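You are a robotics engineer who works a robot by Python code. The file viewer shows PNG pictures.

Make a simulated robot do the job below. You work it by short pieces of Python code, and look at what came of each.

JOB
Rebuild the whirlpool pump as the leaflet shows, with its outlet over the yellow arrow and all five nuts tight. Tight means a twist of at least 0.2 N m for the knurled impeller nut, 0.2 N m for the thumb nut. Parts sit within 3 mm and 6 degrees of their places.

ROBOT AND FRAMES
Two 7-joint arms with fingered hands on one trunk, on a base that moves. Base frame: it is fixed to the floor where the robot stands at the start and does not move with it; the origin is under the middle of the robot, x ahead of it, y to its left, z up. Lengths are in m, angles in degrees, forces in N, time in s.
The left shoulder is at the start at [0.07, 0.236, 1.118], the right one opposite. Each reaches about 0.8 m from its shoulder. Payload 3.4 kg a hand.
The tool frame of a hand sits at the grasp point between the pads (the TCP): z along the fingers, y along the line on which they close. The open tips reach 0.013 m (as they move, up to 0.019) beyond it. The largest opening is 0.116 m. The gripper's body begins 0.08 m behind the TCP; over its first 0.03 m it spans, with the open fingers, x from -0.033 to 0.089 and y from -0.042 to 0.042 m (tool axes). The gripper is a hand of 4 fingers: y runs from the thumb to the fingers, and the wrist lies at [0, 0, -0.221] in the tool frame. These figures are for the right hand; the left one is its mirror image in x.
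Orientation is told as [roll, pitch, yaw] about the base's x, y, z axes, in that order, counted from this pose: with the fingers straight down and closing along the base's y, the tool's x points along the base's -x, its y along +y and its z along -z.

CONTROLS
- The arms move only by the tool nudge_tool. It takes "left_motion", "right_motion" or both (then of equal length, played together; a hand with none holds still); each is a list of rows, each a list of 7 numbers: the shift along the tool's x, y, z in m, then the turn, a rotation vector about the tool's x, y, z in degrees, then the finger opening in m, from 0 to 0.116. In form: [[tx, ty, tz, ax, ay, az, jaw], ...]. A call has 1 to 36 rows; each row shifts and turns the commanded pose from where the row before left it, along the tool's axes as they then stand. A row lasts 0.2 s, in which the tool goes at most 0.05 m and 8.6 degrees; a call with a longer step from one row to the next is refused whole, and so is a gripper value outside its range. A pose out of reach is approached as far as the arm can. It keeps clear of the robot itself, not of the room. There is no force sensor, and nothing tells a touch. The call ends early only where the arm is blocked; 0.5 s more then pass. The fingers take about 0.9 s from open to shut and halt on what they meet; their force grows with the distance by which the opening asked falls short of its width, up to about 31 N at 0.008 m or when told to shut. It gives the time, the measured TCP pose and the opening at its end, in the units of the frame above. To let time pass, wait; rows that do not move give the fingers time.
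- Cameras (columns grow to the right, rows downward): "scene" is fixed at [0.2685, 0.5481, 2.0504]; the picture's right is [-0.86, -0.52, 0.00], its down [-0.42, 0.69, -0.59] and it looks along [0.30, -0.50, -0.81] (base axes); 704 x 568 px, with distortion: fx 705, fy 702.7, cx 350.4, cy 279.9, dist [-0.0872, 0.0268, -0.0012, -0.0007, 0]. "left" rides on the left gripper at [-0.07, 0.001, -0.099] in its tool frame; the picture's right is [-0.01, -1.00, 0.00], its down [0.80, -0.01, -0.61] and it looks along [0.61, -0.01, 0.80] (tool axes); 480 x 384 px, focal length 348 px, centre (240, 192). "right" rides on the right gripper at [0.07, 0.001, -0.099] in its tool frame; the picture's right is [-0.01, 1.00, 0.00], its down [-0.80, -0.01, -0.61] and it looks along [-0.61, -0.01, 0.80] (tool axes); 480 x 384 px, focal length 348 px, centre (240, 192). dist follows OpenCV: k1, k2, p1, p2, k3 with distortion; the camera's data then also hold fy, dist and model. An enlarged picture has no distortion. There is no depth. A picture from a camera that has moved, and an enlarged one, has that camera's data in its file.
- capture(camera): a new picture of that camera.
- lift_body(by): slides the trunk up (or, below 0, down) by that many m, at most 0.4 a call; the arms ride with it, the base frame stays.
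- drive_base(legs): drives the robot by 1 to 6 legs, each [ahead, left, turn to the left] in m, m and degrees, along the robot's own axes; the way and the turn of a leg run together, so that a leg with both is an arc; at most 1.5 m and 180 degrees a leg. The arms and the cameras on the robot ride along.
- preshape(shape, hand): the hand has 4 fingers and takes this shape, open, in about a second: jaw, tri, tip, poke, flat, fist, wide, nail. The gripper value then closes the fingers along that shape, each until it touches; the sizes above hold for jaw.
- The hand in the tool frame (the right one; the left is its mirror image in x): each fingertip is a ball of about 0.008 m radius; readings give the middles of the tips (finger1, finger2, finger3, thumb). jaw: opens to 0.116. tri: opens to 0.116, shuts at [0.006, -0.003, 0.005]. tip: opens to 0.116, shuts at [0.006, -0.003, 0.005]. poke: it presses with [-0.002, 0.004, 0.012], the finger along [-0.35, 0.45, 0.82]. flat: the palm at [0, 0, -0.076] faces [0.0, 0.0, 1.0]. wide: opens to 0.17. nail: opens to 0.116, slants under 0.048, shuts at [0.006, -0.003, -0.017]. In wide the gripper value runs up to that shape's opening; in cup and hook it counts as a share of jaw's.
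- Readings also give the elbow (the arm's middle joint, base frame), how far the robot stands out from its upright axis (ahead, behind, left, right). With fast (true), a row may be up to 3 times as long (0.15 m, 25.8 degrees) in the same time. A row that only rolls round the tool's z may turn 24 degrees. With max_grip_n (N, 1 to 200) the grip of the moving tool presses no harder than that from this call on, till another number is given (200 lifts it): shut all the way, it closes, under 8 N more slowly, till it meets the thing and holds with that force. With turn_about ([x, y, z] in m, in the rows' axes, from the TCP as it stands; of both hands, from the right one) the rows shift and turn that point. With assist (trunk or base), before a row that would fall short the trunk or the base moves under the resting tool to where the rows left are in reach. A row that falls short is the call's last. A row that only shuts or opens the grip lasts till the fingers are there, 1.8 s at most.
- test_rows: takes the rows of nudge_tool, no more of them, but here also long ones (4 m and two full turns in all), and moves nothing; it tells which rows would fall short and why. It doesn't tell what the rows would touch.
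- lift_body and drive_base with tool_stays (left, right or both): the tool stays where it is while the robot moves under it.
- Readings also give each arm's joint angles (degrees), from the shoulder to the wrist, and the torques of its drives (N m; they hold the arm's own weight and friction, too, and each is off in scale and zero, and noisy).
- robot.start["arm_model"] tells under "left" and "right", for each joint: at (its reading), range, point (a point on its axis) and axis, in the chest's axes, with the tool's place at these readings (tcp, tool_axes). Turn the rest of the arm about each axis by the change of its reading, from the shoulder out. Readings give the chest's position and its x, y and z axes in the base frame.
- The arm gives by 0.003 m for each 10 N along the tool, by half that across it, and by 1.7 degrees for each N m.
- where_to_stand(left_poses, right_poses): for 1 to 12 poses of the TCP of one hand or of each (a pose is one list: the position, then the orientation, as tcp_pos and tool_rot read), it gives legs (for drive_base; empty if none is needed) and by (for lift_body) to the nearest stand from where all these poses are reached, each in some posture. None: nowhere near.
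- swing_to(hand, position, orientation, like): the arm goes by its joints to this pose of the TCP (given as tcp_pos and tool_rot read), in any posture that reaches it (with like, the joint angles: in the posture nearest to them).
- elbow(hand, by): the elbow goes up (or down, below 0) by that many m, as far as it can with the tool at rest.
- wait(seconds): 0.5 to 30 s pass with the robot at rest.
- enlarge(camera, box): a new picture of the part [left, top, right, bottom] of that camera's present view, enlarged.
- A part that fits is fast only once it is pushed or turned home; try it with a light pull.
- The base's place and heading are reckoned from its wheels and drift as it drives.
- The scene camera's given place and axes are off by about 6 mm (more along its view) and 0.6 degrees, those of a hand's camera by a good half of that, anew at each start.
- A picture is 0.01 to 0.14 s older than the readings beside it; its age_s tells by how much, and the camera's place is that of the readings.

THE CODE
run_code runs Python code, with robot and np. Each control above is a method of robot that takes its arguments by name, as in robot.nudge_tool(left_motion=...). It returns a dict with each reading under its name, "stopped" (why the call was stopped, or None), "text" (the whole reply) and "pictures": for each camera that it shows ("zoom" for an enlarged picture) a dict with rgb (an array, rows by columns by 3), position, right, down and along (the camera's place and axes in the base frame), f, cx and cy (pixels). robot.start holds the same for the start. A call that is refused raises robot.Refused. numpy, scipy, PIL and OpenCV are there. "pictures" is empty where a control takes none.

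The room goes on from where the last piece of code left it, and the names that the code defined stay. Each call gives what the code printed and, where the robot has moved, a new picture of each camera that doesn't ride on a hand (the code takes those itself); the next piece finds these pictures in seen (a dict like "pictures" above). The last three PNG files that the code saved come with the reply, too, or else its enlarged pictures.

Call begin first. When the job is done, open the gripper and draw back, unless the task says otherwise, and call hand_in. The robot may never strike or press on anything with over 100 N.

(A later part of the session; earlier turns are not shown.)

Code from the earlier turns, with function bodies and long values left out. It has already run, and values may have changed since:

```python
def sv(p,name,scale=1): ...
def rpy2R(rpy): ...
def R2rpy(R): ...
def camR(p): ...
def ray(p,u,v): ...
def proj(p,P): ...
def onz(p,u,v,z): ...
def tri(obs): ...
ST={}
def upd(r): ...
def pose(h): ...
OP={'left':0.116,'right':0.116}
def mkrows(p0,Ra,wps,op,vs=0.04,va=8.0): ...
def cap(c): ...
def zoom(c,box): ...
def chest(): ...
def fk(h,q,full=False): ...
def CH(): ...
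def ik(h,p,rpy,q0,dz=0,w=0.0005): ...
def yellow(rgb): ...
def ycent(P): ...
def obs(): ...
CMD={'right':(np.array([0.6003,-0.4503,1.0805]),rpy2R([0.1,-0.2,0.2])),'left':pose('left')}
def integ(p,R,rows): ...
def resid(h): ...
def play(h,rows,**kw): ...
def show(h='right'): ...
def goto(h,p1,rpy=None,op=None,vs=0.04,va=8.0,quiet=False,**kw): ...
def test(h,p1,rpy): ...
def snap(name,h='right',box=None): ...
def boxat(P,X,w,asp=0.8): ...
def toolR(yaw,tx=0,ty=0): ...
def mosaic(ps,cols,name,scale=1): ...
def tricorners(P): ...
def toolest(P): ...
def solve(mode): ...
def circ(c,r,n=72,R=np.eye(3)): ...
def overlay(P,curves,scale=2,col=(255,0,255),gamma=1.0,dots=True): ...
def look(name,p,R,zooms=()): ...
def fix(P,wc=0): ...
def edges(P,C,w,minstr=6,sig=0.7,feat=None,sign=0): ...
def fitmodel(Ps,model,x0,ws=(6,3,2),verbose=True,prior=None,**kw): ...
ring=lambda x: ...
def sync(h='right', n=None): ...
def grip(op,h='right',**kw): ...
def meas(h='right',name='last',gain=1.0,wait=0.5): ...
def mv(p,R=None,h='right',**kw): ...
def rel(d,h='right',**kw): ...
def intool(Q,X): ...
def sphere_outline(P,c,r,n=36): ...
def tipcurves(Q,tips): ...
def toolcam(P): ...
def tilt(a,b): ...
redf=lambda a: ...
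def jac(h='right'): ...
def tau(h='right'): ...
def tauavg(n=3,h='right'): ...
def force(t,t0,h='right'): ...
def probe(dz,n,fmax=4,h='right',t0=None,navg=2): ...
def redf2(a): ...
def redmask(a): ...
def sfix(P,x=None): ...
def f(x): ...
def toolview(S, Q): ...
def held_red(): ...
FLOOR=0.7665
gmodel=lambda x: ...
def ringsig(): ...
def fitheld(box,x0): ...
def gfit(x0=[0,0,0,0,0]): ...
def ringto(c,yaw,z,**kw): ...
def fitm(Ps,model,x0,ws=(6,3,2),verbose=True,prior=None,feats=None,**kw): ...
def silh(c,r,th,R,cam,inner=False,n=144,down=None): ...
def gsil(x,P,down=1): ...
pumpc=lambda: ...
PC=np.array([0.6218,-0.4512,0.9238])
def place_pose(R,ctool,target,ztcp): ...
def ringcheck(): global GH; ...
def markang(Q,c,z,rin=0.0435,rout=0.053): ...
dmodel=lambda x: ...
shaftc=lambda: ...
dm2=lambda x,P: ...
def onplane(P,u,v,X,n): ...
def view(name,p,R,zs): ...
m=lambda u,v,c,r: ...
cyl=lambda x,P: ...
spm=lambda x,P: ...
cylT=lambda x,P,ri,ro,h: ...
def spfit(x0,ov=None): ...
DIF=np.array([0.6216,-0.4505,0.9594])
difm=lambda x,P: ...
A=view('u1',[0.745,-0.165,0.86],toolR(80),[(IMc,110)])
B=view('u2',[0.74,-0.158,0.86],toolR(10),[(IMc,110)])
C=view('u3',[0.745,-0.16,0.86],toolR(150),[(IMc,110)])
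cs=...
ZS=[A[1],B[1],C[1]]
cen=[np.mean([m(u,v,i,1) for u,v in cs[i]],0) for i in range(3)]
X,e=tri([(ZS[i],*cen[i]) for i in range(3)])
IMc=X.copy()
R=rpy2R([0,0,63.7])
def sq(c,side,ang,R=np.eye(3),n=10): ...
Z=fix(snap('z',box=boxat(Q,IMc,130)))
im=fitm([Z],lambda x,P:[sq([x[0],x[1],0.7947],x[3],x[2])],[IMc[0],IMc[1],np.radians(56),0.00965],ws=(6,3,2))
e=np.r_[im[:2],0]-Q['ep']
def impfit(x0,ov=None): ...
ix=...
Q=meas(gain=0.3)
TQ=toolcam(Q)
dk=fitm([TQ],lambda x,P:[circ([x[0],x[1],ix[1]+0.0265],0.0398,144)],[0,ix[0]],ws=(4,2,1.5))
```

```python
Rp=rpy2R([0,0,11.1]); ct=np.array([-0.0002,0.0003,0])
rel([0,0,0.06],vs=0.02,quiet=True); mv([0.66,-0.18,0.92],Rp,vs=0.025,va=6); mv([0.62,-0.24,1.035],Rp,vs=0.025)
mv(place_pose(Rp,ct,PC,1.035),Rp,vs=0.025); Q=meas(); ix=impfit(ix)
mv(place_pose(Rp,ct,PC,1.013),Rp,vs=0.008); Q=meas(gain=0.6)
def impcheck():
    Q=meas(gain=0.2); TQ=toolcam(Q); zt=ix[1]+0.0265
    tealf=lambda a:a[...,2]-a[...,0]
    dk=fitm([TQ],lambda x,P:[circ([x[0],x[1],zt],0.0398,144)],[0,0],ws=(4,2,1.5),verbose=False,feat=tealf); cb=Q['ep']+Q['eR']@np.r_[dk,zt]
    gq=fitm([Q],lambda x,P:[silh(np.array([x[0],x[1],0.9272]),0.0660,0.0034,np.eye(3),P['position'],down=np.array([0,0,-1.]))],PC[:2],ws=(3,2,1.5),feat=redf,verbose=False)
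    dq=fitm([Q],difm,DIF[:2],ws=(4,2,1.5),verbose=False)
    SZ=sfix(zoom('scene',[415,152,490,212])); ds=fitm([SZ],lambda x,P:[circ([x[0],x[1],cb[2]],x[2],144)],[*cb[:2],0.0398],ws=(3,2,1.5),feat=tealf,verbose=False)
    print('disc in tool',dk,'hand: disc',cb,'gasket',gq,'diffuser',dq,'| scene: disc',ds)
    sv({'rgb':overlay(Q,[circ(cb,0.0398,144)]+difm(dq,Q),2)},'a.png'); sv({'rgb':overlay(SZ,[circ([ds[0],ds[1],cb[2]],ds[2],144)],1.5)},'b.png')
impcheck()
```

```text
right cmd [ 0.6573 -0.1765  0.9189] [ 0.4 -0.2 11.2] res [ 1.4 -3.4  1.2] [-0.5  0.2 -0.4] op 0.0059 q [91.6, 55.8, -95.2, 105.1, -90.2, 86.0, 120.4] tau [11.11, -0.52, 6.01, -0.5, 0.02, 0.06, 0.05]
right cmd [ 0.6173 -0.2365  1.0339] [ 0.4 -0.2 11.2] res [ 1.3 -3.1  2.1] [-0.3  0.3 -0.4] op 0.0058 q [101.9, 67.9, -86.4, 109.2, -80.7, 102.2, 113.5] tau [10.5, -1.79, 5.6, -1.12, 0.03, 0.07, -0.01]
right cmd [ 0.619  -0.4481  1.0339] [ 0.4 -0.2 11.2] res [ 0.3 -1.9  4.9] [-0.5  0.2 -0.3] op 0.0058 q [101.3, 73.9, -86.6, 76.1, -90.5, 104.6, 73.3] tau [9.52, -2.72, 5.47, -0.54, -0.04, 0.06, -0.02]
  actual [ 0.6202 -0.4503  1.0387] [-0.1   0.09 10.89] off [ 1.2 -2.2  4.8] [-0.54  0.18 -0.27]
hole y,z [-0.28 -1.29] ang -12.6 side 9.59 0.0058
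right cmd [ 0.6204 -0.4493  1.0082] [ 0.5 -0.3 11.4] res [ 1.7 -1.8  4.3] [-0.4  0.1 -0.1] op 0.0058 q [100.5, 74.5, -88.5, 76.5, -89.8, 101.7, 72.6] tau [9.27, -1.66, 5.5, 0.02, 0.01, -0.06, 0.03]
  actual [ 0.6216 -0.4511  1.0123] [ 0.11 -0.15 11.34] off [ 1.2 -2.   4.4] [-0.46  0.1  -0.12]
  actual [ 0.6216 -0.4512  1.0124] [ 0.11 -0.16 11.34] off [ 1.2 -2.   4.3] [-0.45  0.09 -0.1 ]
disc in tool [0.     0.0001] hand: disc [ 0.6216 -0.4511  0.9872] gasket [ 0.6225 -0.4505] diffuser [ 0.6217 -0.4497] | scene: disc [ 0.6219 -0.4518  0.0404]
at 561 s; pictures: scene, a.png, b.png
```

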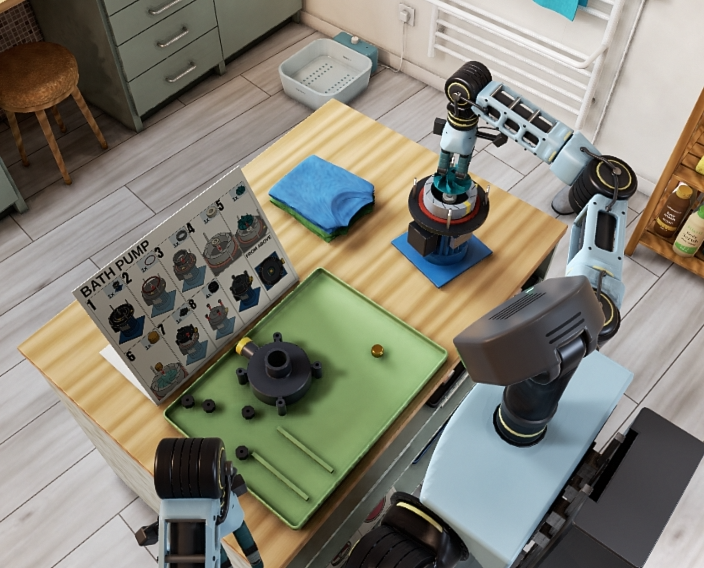

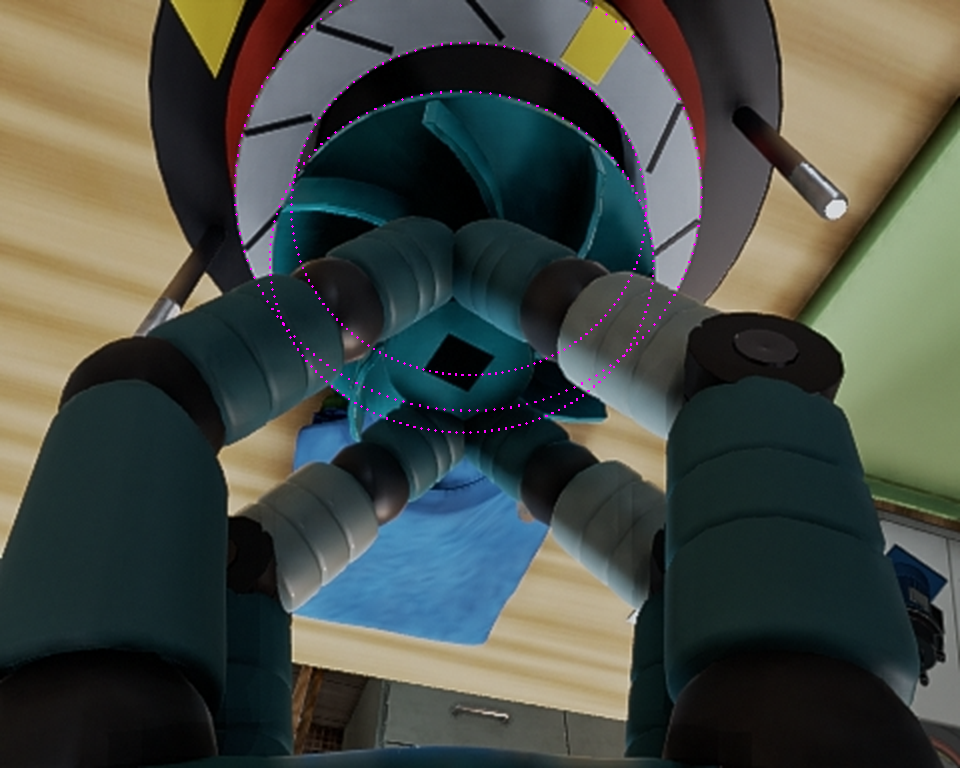

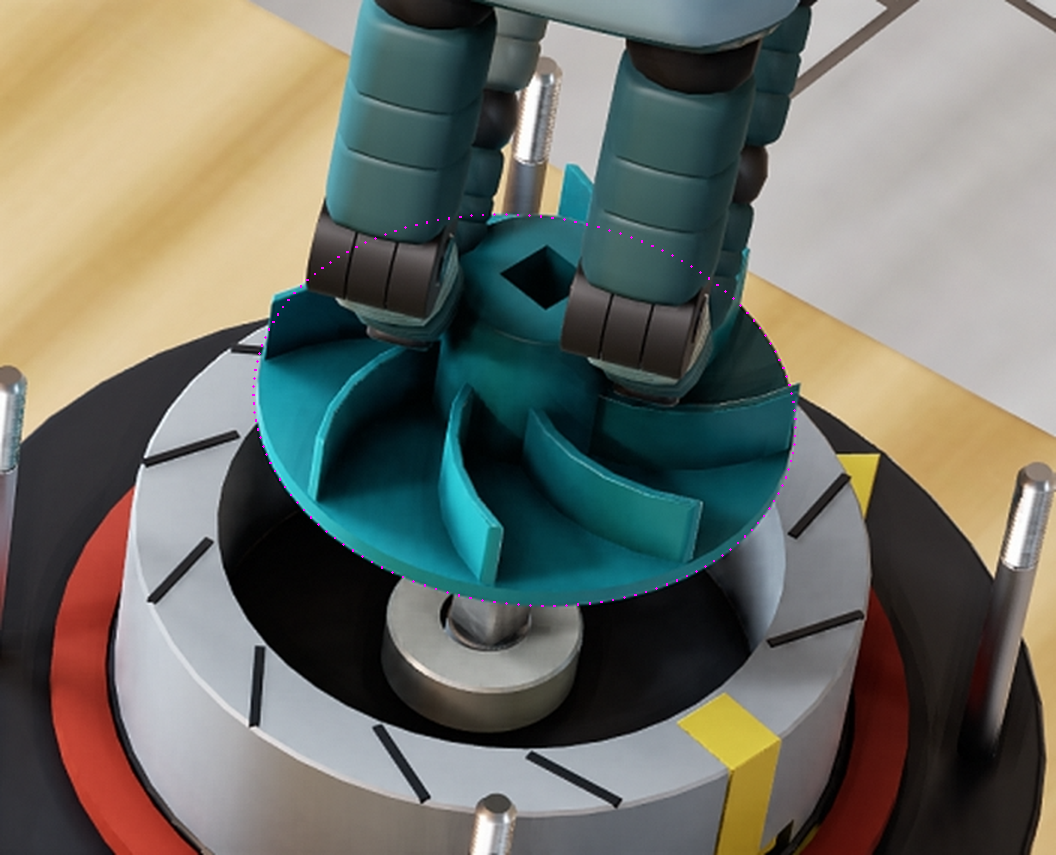

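```python
rel([0.0003,0.0004,0],quiet=True); T0=tauavg(4)
hit=probe(0.002,24,fmax=2.0,t0=T0); Q=meas(gain=0); ix=impfit(ix,'a.png'); sv(sfix(zoom('scene',[415,160,490,220])),'b.png',1.4)
```

```text
z_nom 1.0106 dev [1.  0.3 0.4] F [-0.1 -0.1 -0.1] fz -0.2 t7 0.01 op 0.0058
z_nom 1.0086 dev [ 1.  -0.5  0.8] F [ 0. -0.  0.] fz 0.0 t7 -0.03 op 0.0058
z_nom 1.0066 dev [0.3 0.5 0.6] F [0. 0. 0.] fz 0.1 t7 -0.04 op 0.0058
z_nom 1.0046 dev [1.7 1.9 1.6] F [-0.   0.1  0.1] fz 0.1 t7 -0.02 op 0.0058
z_nom 1.0026 dev [ 0.2 -0.4  1.3] F [-0.2 -0.1  0.3] fz 0.2 t7 0.02 op 0.0058
z_nom 1.0006 dev [-0.2  1.1  0. ] F [-0.1  0.1  0.1] fz 0.1 t7 -0.00 op 0.0058
z_nom 0.9986 dev [0.7 0.6 0.2] F [-0.2  0.2  0.2] fz 0.1 t7 0.02 op 0.0058
z_nom 0.9966 dev [ 1.9  0.2 -0.5] F [0.2 0.1 0. ] fz 0.1 t7 -0.02 op 0.0058
z_nom 0.9946 dev [ 1.3  1.5 -0.4] F [-0.8  0.2  0.7] fz 0.3 t7 -0.01 op 0.0058
z_nom 0.9926 dev [ 0.6 -0.2  1. ] F [-0.9  0.1  1.7] fz 1.2 t7 -0.05 op 0.0058
z_nom 0.9906 dev [ 0.7  0.6 -0.7] F [-1.9 -0.2  1. ] fz -0.1 t7 -0.03 op 0.0058
z_nom 0.9886 dev [0.6 1.6 0.4] F [-2.  -0.4  1. ] fz -0.1 t7 -0.01 op 0.0058
z_nom 0.9866 dev [ 0.2  1.9 -0.6] F [-0.5 -0.1  0.3] fz 0.1 t7 -0.00 op 0.0058
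z_nom 0.9846 dev [ 1.   1.1 -0.7] F [-1.8  0.2  0.6] fz -0.4 t7 -0.02 op 0.0058
z_nom 0.9826 dev [0.3 0.2 0.2] F [-1.9  0.   1. ] fz -0.1 t7 -0.02 op 0.0058
z_nom 0.9806 dev [1.3 1.2 1. ] F [-3.2  0.7  1.5] fz -0.2 t7 -0.03 op 0.0057
z_nom 0.9786 dev [-0.3  1.5  0.1] F [-2.5  0.3  1.1] fz -0.3 t7 -0.02 op 0.0057
z_nom 0.9766 dev [ 0.8 -0.8  1.3] F [-1.7  0.3  0.3] fz -0.6 t7 -0.01 op 0.0057
z_nom 0.9746 dev [ 1.6  1.1 -0.4] F [-2.1  0.5  1.1] fz -0.1 t7 0.02 op 0.0057
z_nom 0.9726 dev [ 0.2 -0.1  0.8] F [-3.4  1.4  1.1] fz -0.7 t7 -0.02 op 0.0054
z_nom 0.9706 dev [1.8 1.2 0.8] F [-4.   1.8  1.7] fz -0.5 t7 -0.01 op 0.0054
z_nom 0.9686 dev [-0.2  1.5 -0.1] F [-2.7  0.5  1.4] fz -0.1 t7 -0.03 op 0.0054
z_nom 0.9666 dev [-0.2  1.5  1.5] F [-3.5  0.7  4.9] fz 2.9 t7 -0.06 op 0.0054
  actual [ 0.6219 -0.4502  0.9681] [ 0.06 -0.28 11.28] off [ 1.2 -2.   4.3] [-0.45  0.09 -0.1 ]
hole y,z [-0.21 -1.43] ang -11.8 side 9.62 0.0054
at 589 s; pictures: scene, a.png, b.png
```

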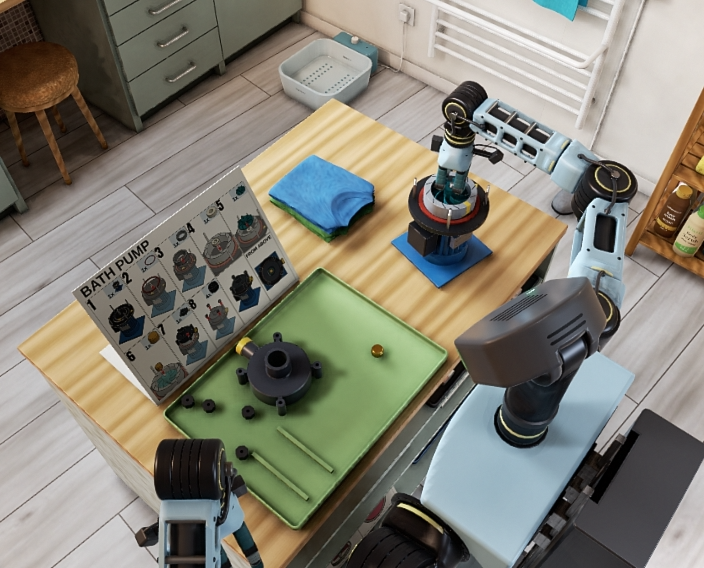

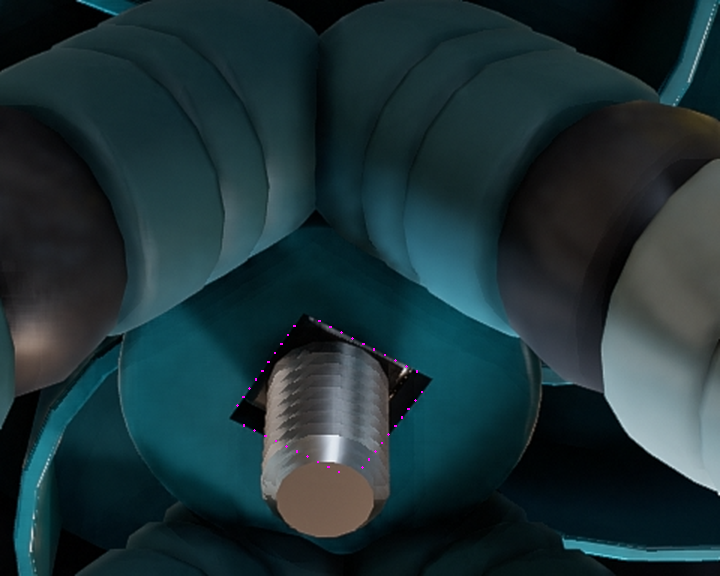

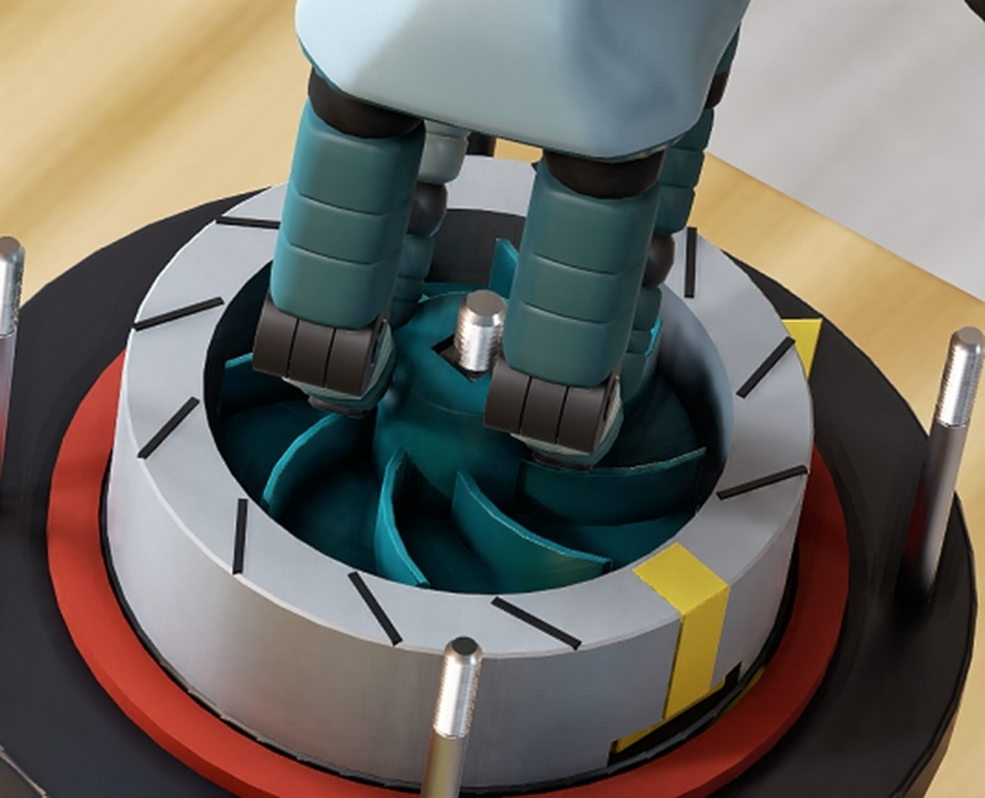

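```python
rel([-0.0007,0.0002,0],quiet=True); probe(0.001,2,fmax=6,t0=T0); rel([0,0,0.002],quiet=True)
grip(0.016); rel([0,0,0.02],vs=0.007,quiet=True); grip(0.05); rel([0,0,0.04],vs=0.02,quiet=True); Q=meas(gain=0.5)
Z=fix(snap('z',box=boxat(Q,np.array([PC[0],PC[1],0.97]),120))); SZ=sfix(zoom('scene',[420,170,485,222]))
x=fitm([Z,SZ],lambda x,P:[circ(x[:3],0.0138,72)],[PC[0],PC[1],0.969],ws=(5,3,2)); sv(SZ,'b.png',1.3)
mv([0.62,-0.25,1.03],[0,0,60])
BRc=np.array([0.6086,-0.1243,0.779])
A=view('u1',[0.6086,-0.128,0.83],toolR(90),[(BRc,90)])
B=view('u2',[0.605,-0.124,0.83],toolR(0),[(BRc,90)])
C=view('u3',[0.61,-0.124,0.83],toolR(180),[(BRc,90)])
mosaic([A[1],B[1],C[1]],3,'a.png',1.1)
```

```text
z_nom 0.9656 dev [0.3 1.5 2.4] F [-0.8 -0.7  5.4] fz 4.9 t7 -0.04 op 0.0057
z_nom 0.9646 dev [0.8 0.5 3.7] F [-1.2 -0.1  9.4] fz 8.8 t7 -0.06 op 0.006
op 0.0183 tips [[0.0189, 0.0142, 0.0026], [-0.0182, 0.0154, 0.004], [-0.019, -0.013, 0.005], [0.0193, -0.015, 0.0041]]
op 0.0491 tips [[0.0188, 0.0334, 0.0036], [-0.0187, 0.0312, 0.0047], [-0.0186, -0.0333, 0.0049], [0.0192, -0.0334, 0.0052]]
  actual [ 0.6227 -0.4493  1.0282] [ 0.1  -0.19 11.4 ] off [ 1.9 -1.3  5.1] [-0.43  0.05 -0.04]
fit [ 0.6221 -0.4504  0.9702] n 125 med 0.34
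right cmd [ 0.6181 -0.2487  1.0249] [ 0.2 -0.4 60. ] res [2.  2.6 2.7] [-0.6  0.2 -0. ] op 0.0494 q [99.5, 67.9, -84.2, 107.9, -82.0, 102.9, 63.0] tau [9.34, -0.76, 5.49, -0.87, 0.0, -0.07, 0.01]
  actual [ 0.6105 -0.1295  0.8264] [ 0.01  0.17 89.92] off [ 3.2 -2.4  2.6] [-0.55  0.06 -0.09]
  actual [ 0.6048 -0.124   0.8273] [0.05 0.24 0.09] off [ 3.1 -2.3  0.7] [-0.51  0.23 -0.03]
  actual [ 0.6095 -0.1242  0.8309] [ -0.02  -0.12 179.88] off [ 2.7 -2.5  1.3] [-0.5   0.31 -0.11]
at 610 s; pictures: scene, b.png, a.png
```

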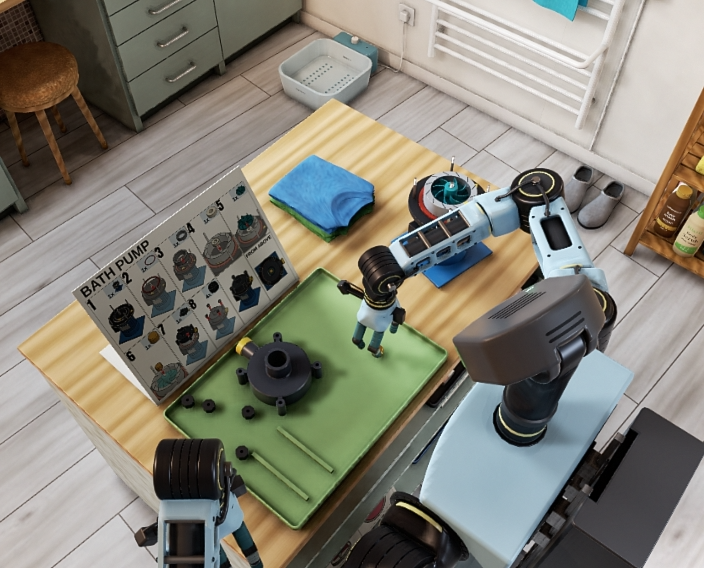

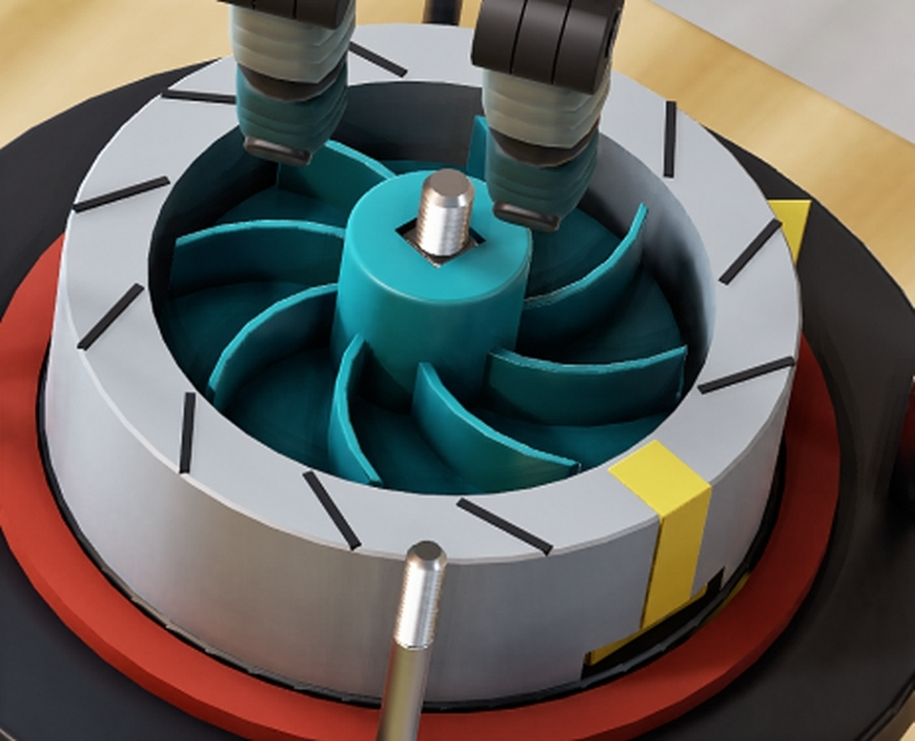

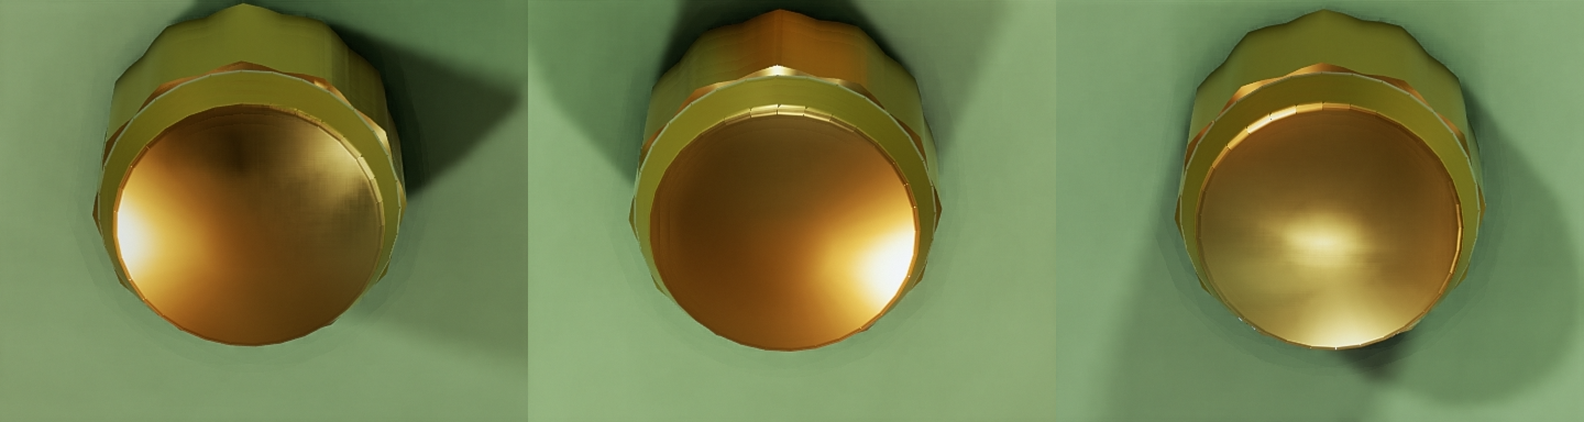

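```python
ZS=[A[1],B[1],C[1]]
top=[(251,228),(786,232),(1330,230)]
X,e=tri([(ZS[i],*m(*top[i],i,0)) for i in range(3)]); print('top',X,e)
L=[((93,214),(406,197)),((630,215),(942,211)),((1175,213),(1486,209))]
for zz in (0.776,0.7775):
  for i in range(3):
    a_,b_=[onz(ZS[i],*m(*q,i,0),zz) for q in L[i]]; print(zz,(a_+b_)/2,np.linalg.norm(a_-b_)/2,np.degrees(np.arctan2(*(b_-a_)[1::-1])))
for i,q in enumerate([(243,4),(780,10),(1325,10)]):
    p=onz(ZS[i],*m(*q,i,0),FLOOR); print('bottom corner',p,np.linalg.norm((p-X)[:2]))
for i in range(3): a_,b_=[onz(ZS[i],*m(top[i][0]+s*135,top[i][1],i,0),X[2]) for s in (-1,1)]; print(np.linalg.norm(a_-b_)/2)
```

```text
top [ 0.609  -0.1249  0.7827] [0.0006, 0.0004, 0.0004]
0.776 [ 0.6099 -0.1233  0.776 ] 0.013082523159178737 -177.7006133690388
0.776 [ 0.6102 -0.1249  0.776 ] 0.013043185929114288 89.8252956978651
0.776 [ 0.6072 -0.1251  0.776 ] 0.013059958698874429 -90.35047092176016
0.7775 [ 0.6099 -0.1241  0.7775] 0.012955168252673201 -177.70061336903882
0.7775 [ 0.6095 -0.1248  0.7775] 0.012917077969510592 89.82529569786536
0.7775 [ 0.6079 -0.1251  0.7775] 0.012936158226637833 -90.35047092176009
bottom corner [ 0.6101 -0.137   0.7665] 0.012170987550453892
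bottom corner [ 0.5964 -0.1251  0.7665] 0.012620336475203482
bottom corner [ 0.6209 -0.1249  0.7665] 0.011854750218505804
0.010849297842044572
0.010863487374117554
0.0109224748701794
at 610 s; pictures: none, as the robot has not moved
```

```python
CMD['left']=pose('left'); OP['left']=0.116
RL=toolR(88,0,50); print(RL[:,2],RL@np.array([0.607,0,0.794]))
print(test('left',[0.58,0.14,0.995],RL))
r=goto('left',[0.58,0.25,1.05],toolR(88,0,25)); r=goto('left',[0.58,0.14,0.995],RL,vs=0.025); print(ST['left_elbow'])
upd(robot.wait(seconds=0.5))
PL=cap('left'); ZL=zoom('left',boxat(PL,np.array([PC[0],PC[1],0.965]),110)); sv({'rgb':PL['rgb'][::-1,::-1]},'a.png',1.5); sv({'rgb':ZL['rgb'][::-1,::-1]},'b.png',2); print(ZL['position'])
```

```text
[-0.0267 -0.7656 -0.6428] [-0.0348 -0.9978 -0.0454]
every row is in reach
left cmd [0.58 0.25 1.05] [ 0. 25. 88.] res [-0.3  0.4 -0. ] [0.  0.2 0.1] op 0.116 q [141.3, 80.3, -121.5, 136.7, -58.5, 75.6, 60.7] tau [4.94, -4.6, 4.29, -2.57, 0.07, -0.41, -0.03]
left cmd [0.58  0.14  0.995] [ 0. 50. 88.] res [-1.6  1.2 -0.8] [ 0.1  0.3 -0.1] op 0.116 q [122.0, 74.0, -125.7, 139.7, -60.0, 35.9, 52.8] tau [5.92, -2.56, 4.98, -0.99, 0.08, -0.62, 0.03]
[0.4581, 0.5824, 1.1865]
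[0.5814 0.2607 1.0036]
at 614 s; pictures: scene, a.png, b.png
```

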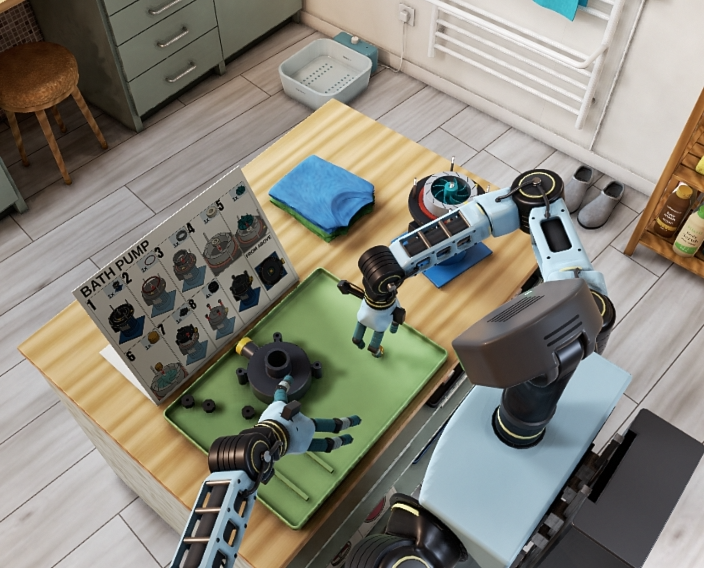

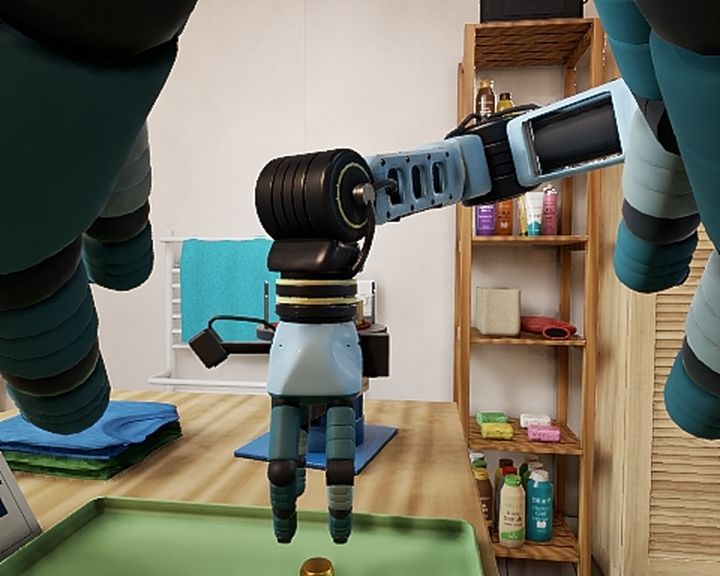

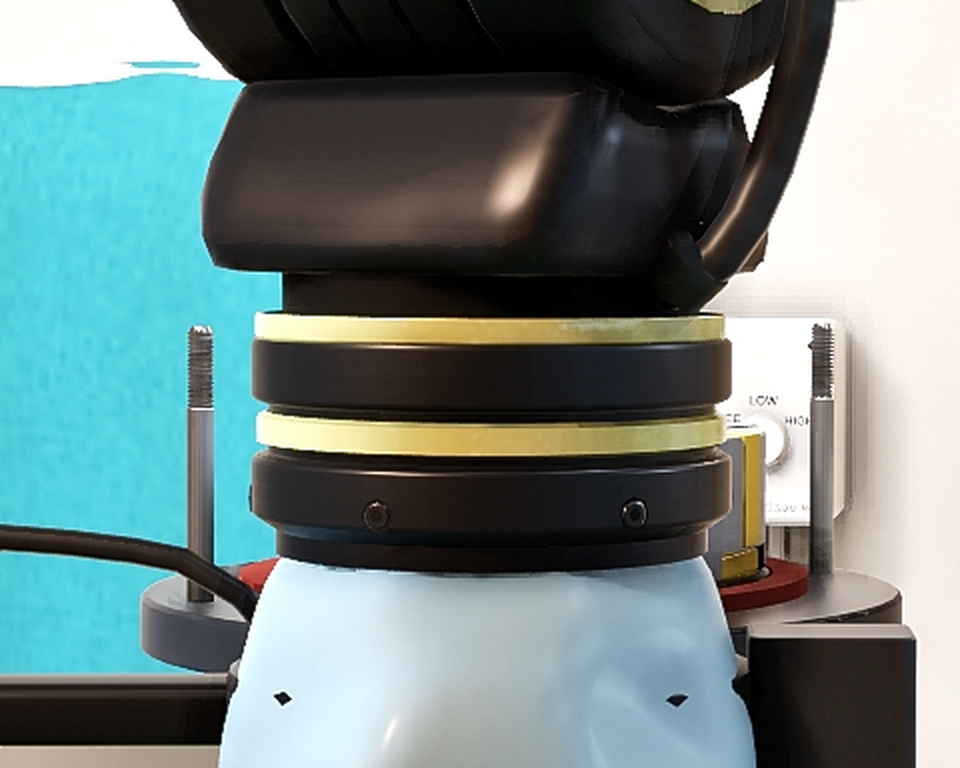

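```python
BRc=np.array([0.609,-0.1248,0.7827]); near=np.array([0.019,0,0]); R=rpy2R([0,0,165]); grip(0.036)
mv(place_pose(R,near,BRc,0.80),R,vs=0.012); Q=meas(gain=0.6)
Z=fix(snap('z',box=boxat(Q,BRc,140)))
brassf=lambda a:(a[...,0]-a[...,2])/(a.sum(-1)/3+10)*80
nt=fitm([Z],lambda x,P:[circ([x[0],x[1],0.7825],x[2],72)],[*BRc[:2],0.011],ws=(4,2,1.5)); e=np.r_[nt[:2],0]-(Q['ep']+Q['eR']@near); print(e[:2])
a=overlay(Z,[circ([nt[0],nt[1],0.7825],nt[2],72)],1)
e=(e[:2]+(BRc-(Q['ep']+Q['eR']@near))[:2])/2
rel([e[0],e[1],-0.015],vs=0.005,quiet=True); probe(0.001,9,fmax=1.8); Q=meas(gain=0)
mosaic([a,Q],2,'a.png',1.5)
```

```text
op 0.0339 tips [[0.0188, 0.0255, 0.0048], [-0.019, 0.0245, 0.0045], [-0.0197, -0.0254, 0.0049], [0.0194, -0.0252, 0.0056]]
right cmd [ 0.5879 -0.1174  0.7987] [ -0.6   0.2 165.1] res [ 1.5 -2.2  1.2] [-0.3  0.3 -0.1] op 0.0348 q [80.5, 54.3, -103.3, 118.1, -105.4, 74.1, -16.6] tau [9.54, 0.07, 5.17, 0.99, -0.12, -0.12, 0.03]
  actual [ 0.5902 -0.1197  0.8003] [ -0.24   0.08 165.03] off [ 2.5 -2.4  1.5] [-0.37  0.22 -0.09]
fit [ 0.6082 -0.1249  0.0108] n 66 med 0.37
[-0.0004 -0.0003]
z_nom 0.7842 dev [ 0.7 -1.5  0.1] F [ 0.1 -0.2  0.2] fz 0.2 t7 0.02 op 0.0348
z_nom 0.7832 dev [-0.  -1.5  0.1] F [-0.1 -0.   0.7] fz 0.5 t7 -0.02 op 0.0348
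z_nom 0.7822 dev [ 1.4 -2.2  0.9] F [-0.1 -0.1  0.8] fz 0.6 t7 -0.00 op 0.0348
z_nom 0.7812 dev [-0.  -0.3  0.1] F [-0.2 -0.2  0.4] fz 0.2 t7 0.01 op 0.0348
z_nom 0.7802 dev [ 0.1 -1.   0.3] F [-0.1  0.1  0.6] fz 0.6 t7 -0.03 op 0.0348
z_nom 0.7792 dev [ 0.4 -2.   0.1] F [ 0.1 -0.1  0.1] fz 0.1 t7 -0.04 op 0.0348
z_nom 0.7782 dev [-0.1 -1.6  0.6] F [ 0.2 -0.3  0.4] fz 0.5 t7 0.01 op 0.0348
z_nom 0.7772 dev [ 0.1 -1.6  2.3] F [0.2 0.1 2.1] fz 2.4 t7 -0.02 op 0.0348
  actual [ 0.5903 -0.1219  0.7788] [ -0.15   0.1  165.02] off [ 2.5 -2.4  1.5] [-0.37  0.22 -0.09]
at 628 s; pictures: scene, a.png
```

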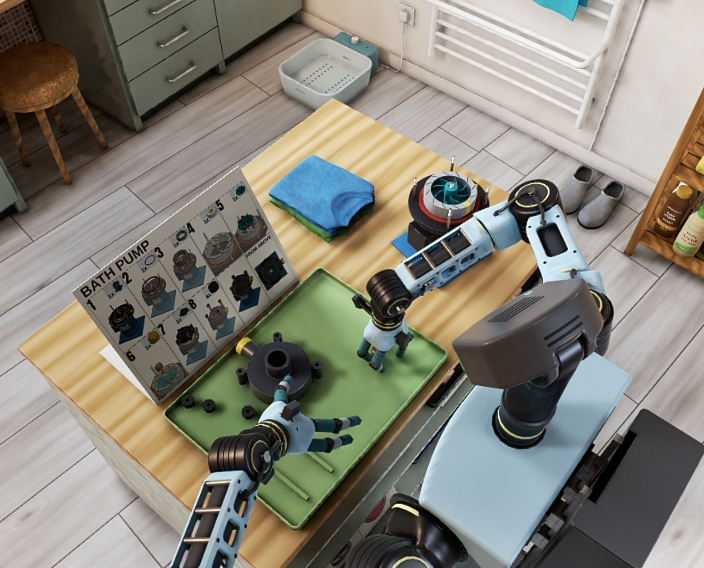

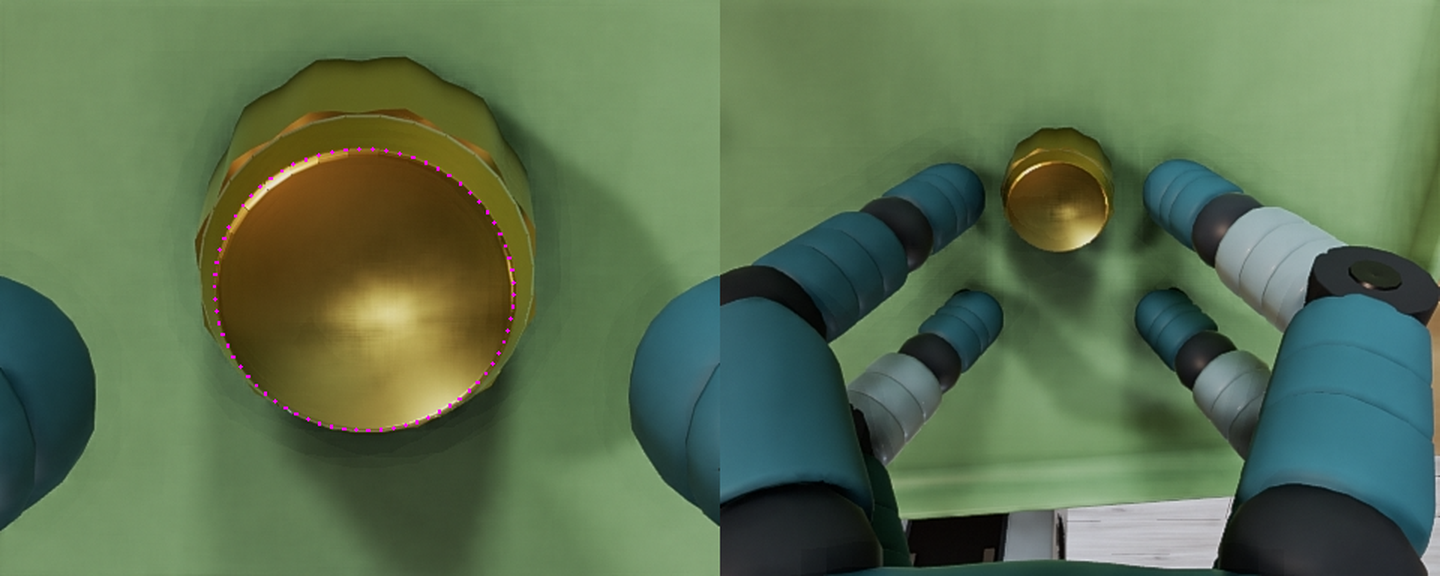

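```python
rel([0,0,0.0017],quiet=True)
def nutfit(x0,zt=None,ov=None,r=0.0108):
    ZH=toolcam(snap('z',box=[160,60,290,164+20]))
    if zt is None: x=fitm([ZH],lambda x,P:[circ([0.019,x[1],x[2]],x[0],72)],[r,x0[1],x0[2]],ws=(4,2,1.5),verbose=False); out=np.array([0.019,x[1],x[2]]); rr=x[0]
    else: x=fitm([ZH],lambda x,P:[circ([x[0],x[1],zt],x[2],72)],[x0[0],x0[1],r],ws=(5,3,1.5),verbose=False); out=np.array([x[0],x[1],zt]); rr=x[2]
    print('nut top in tool',(out*1e3).round(2),'r',round(rr*1e3,2),'op',ST['right_opening'])
    if ov: sv({'rgb':overlay(ZH,[circ(out,rr,72)],1.5)},ov)
    return out
nx=nutfit([0.019,-0.001,0],zt=-0.0025)
R=CMD['right'][1]; d=R@np.array([nx[0]-0.019,nx[1],0]); rel([d[0],d[1],0],quiet=True)
nx=nutfit([0.019,0,0],zt=-0.0025)
grip(0.028); grip(0.0,max_grip_n=12); upd(robot.wait(seconds=1)); nx=nutfit(nx,zt=-0.0025)
rel([0,0,0.012],vs=0.004,quiet=True); nx=nutfit(nx,zt=-0.0025)
for i in range(2):
    rel([0.0,0.0,0.04],vs=0.02,quiet=True); rel([0,0,-0.04],vs=0.02,quiet=True); nx=nutfit(nx,zt=-0.0025,ov='a.png')
print(ST['right_fingertips'])
rel([0,0,0.06],vs=0.02,quiet=True); Q=meas(gain=0.3); PL=cap('left'); ZL=zoom('left',boxat(PL,Q['ep']+Q['eR']@nx,80)); sv({'rgb':ZL['rgb'][::-1,::-1]},'b.png',1.5)
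```

```text
nut top in tool [18.42 -0.75 -2.5 ] r 11.07 op 0.0375
nut top in tool [18.3  -0.08 -2.5 ] r 10.87 op 0.0382
op 0.028 tips [[0.019, 0.023, 0.0047], [-0.0192, 0.0211, 0.0053], [-0.0198, -0.0224, 0.0051], [0.0195, -0.0219, 0.0054]]
op 0.0157 tips [[0.0198, 0.0198, 0.0043], [-0.0186, 0.0093, 0.0053], [-0.0188, -0.01, 0.0045], [0.0178, -0.0201, 0.0052]]
nut top in tool [18.2   1.09 -2.5 ] r 11.04 op 0.0151
nut top in tool [18.26  1.19 -2.5 ] r 11.01 op 0.0151
nut top in tool [18.27  0.96 -2.5 ] r 11.02 op 0.0152
nut top in tool [18.29  0.95 -2.5 ] r 11.01 op 0.0152
[[0.0195, 0.019, 0.004], [-0.0191, 0.0053, 0.0025], [-0.0191, -0.0052, 0.0036], [0.018, -0.0168, 0.0041]]
  actual [ 0.5899 -0.118   0.8518] [ -0.24   0.04 165.  ] off [ 2.4 -2.   1.7] [-0.35  0.22 -0.1 ]
at 641 s; pictures: scene, a.png, b.png
```

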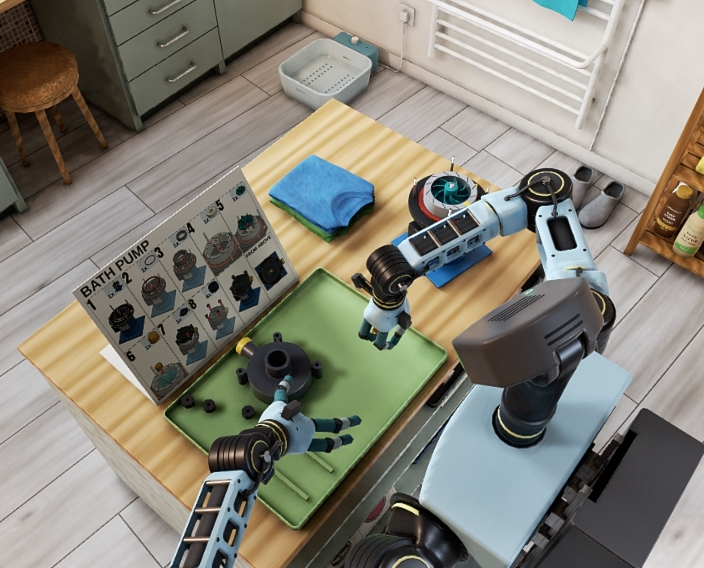

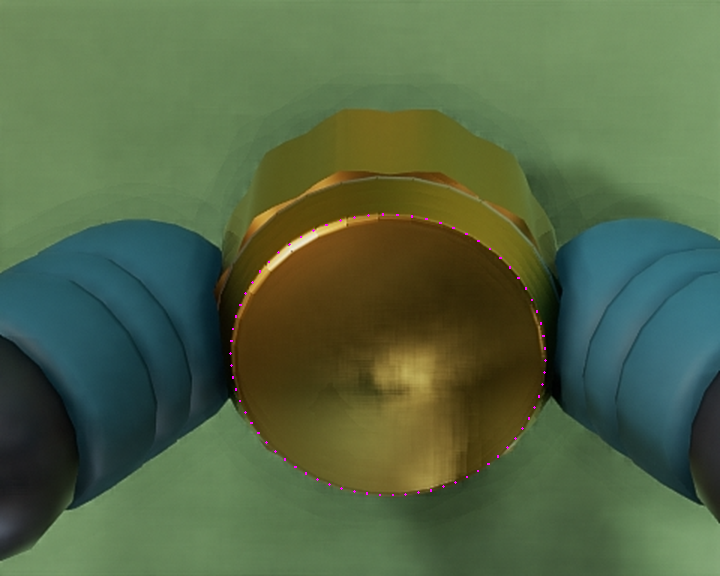

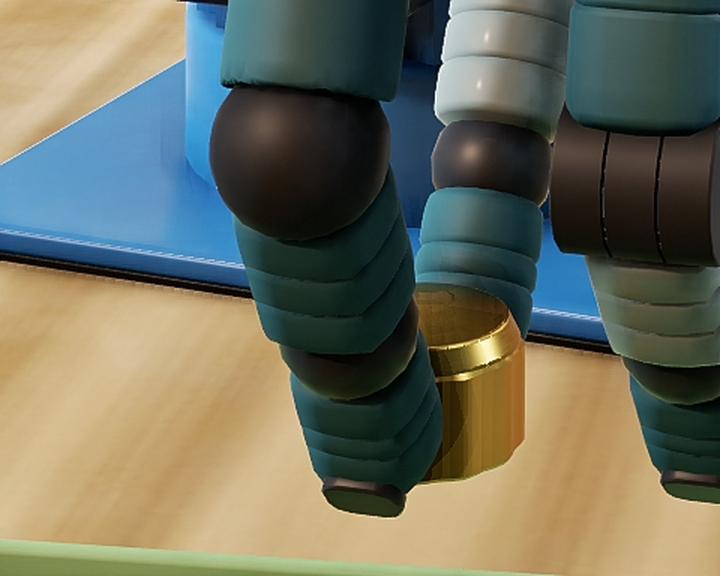

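```python
NT=np.array([0.0188,0.001,0.0125])   # centre of the nut's mouth in the tool frame
AX=np.array([0.6215,-0.4508,0.9814])
def nutto(X,yaw,**kw):
    R=rpy2R([0,0,yaw]); return mv(np.array(X)-R@NT,R,**kw)
mv([0.60,-0.22,1.03],[0,0,178],vs=0.025); nutto(AX+[0,0,0.03],178,vs=0.025); Q=meas()
print(test('left',[0.59,-0.13,0.992],RL)); goto('left',[0.59,-0.13,0.992],RL,vs=0.03)
nutto(AX+[0,0,0.005],178,vs=0.008); Q=meas(gain=0.6); nx=nutfit(nx,zt=-0.0035,ov='a.png')
def side(X,w=60,name=None,scale=2):
    PL=cap('left'); ZL=zoom('left',boxat(PL,np.array(X),w))
    if name: sv({'rgb':ZL['rgb'][::-1,::-1]},name,scale)
    return ZL
ZL=side(AX+[0,0,0.004],60,'b.png'); print(ZL['f']/np.linalg.norm(ZL['position']-AX)/1000*2,'px/mm', ZL['position'])
```

```text
right cmd [ 0.5976 -0.218   1.0283] [ -0.4   0.2 178.1] res [ 2.3 -2.8  1.4] [-0.4  0.  -0.3] op 0.0147 q [101.0, 69.2, -84.0, 114.7, -79.7, 102.9, -48.8] tau [9.89, -1.56, 5.47, -1.11, -0.09, 0.03, 0.04]
right cmd [ 0.6003 -0.4471  1.0222] [ -0.4   0.2 178.1] res [ 1.7 -2.1  4.5] [-0.5  0.  -0.4] op 0.0144 q [97.1, 78.0, -81.3, 81.3, -91.0, 105.3, -92.4] tau [8.94, -0.91, 5.62, 0.09, 0.02, -0.04, 0.02]
  actual [ 0.6025 -0.4492  1.0264] [  0.02   0.19 177.68] off [ 2.2 -2.1  4.2] [-0.38  0.03 -0.42]
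every row is in reach
left cmd [ 0.59  -0.13   0.992] [ 0. 50. 88.] res [0.4 1.7 1.1] [ 0.1  0.2 -0. ] op 0.116 q [117.9, 7.0, -118.1, 104.1, -65.8, 12.0, 90.0] tau [9.74, 2.38, 5.33, -3.18, -0.12, -0.64, 0.01]
right cmd [ 0.6005 -0.4471  0.9947] [ -0.4   0.  178.4] res [ 2.3 -2.1  3.2] [-0.3 -0.1 -0.3] op 0.0144 q [93.9, 79.4, -82.4, 83.2, -90.7, 101.4, -92.3] tau [8.35, -1.27, 5.79, -0.39, -0.01, -0.14, -0.01]
  actual [ 0.6025 -0.4495  0.9978] [ -0.08   0.05 178.03] off [ 2.1 -2.3  3.5] [-0.33 -0.   -0.4 ]
nut top in tool [18.79  0.73 -3.5 ] r 10.67 op 0.0144
12.6009860209475 px/mm [ 0.5938 -0.01    1.0028]
at 652 s; pictures: scene, a.png, b.png
```

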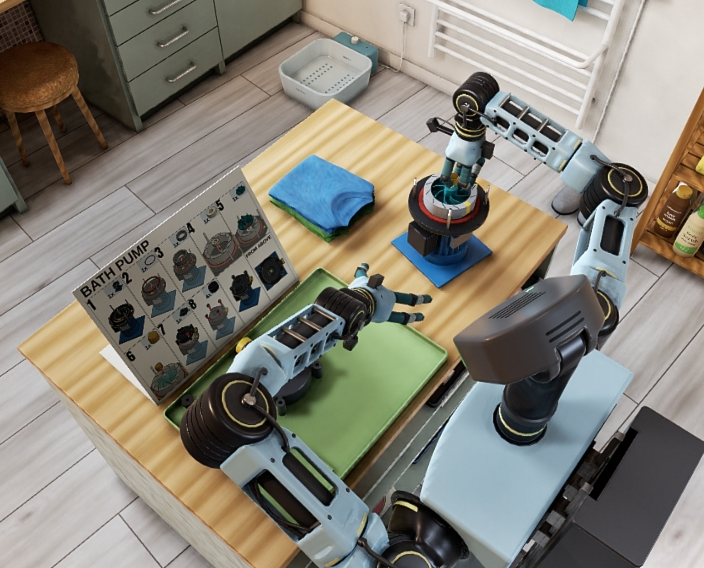

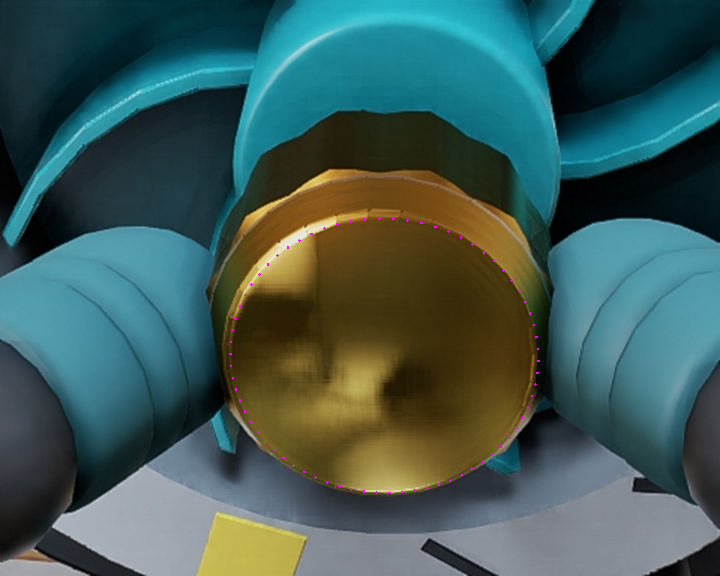

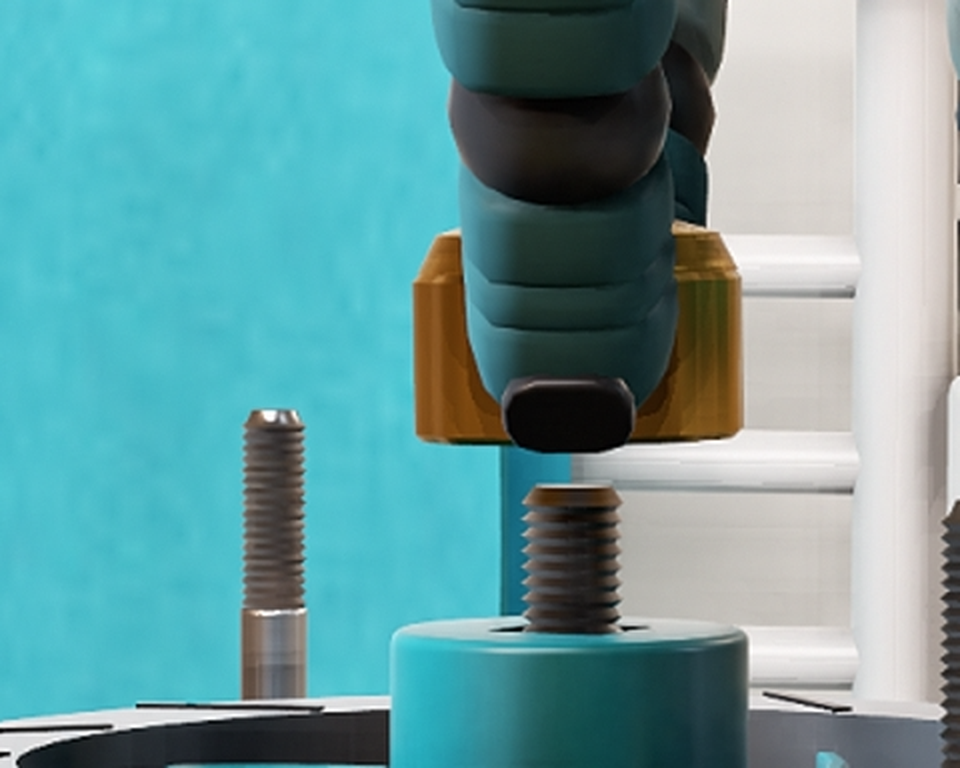

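```python
Zw=snap('z',box=[160,20,300,132]); ZH=toolcam(Zw); Qz=fix(Zw)
hb=fitm([Qz],lambda x,P:[circ([x[0],x[1],0.9695],x[2],72)],[AX[0],AX[1],0.0139],ws=(4,2,1.5))
mouth=Qz['ep']+Qz['eR']@np.array([0.0188,nx[1],0.0125]); print('mouth',mouth,'hub',hb)
sv({'rgb':overlay(Qz,[circ([hb[0],hb[1],0.9695],hb[2],72)],1.5)},'a.png')
```

```text
fit [ 0.6208 -0.4509  0.0139] n 31 med 0.51
mouth [ 0.6213 -0.4509  0.9853] hub [ 0.6208 -0.4509  0.0139]
at 652 s; pictures: a.png
```

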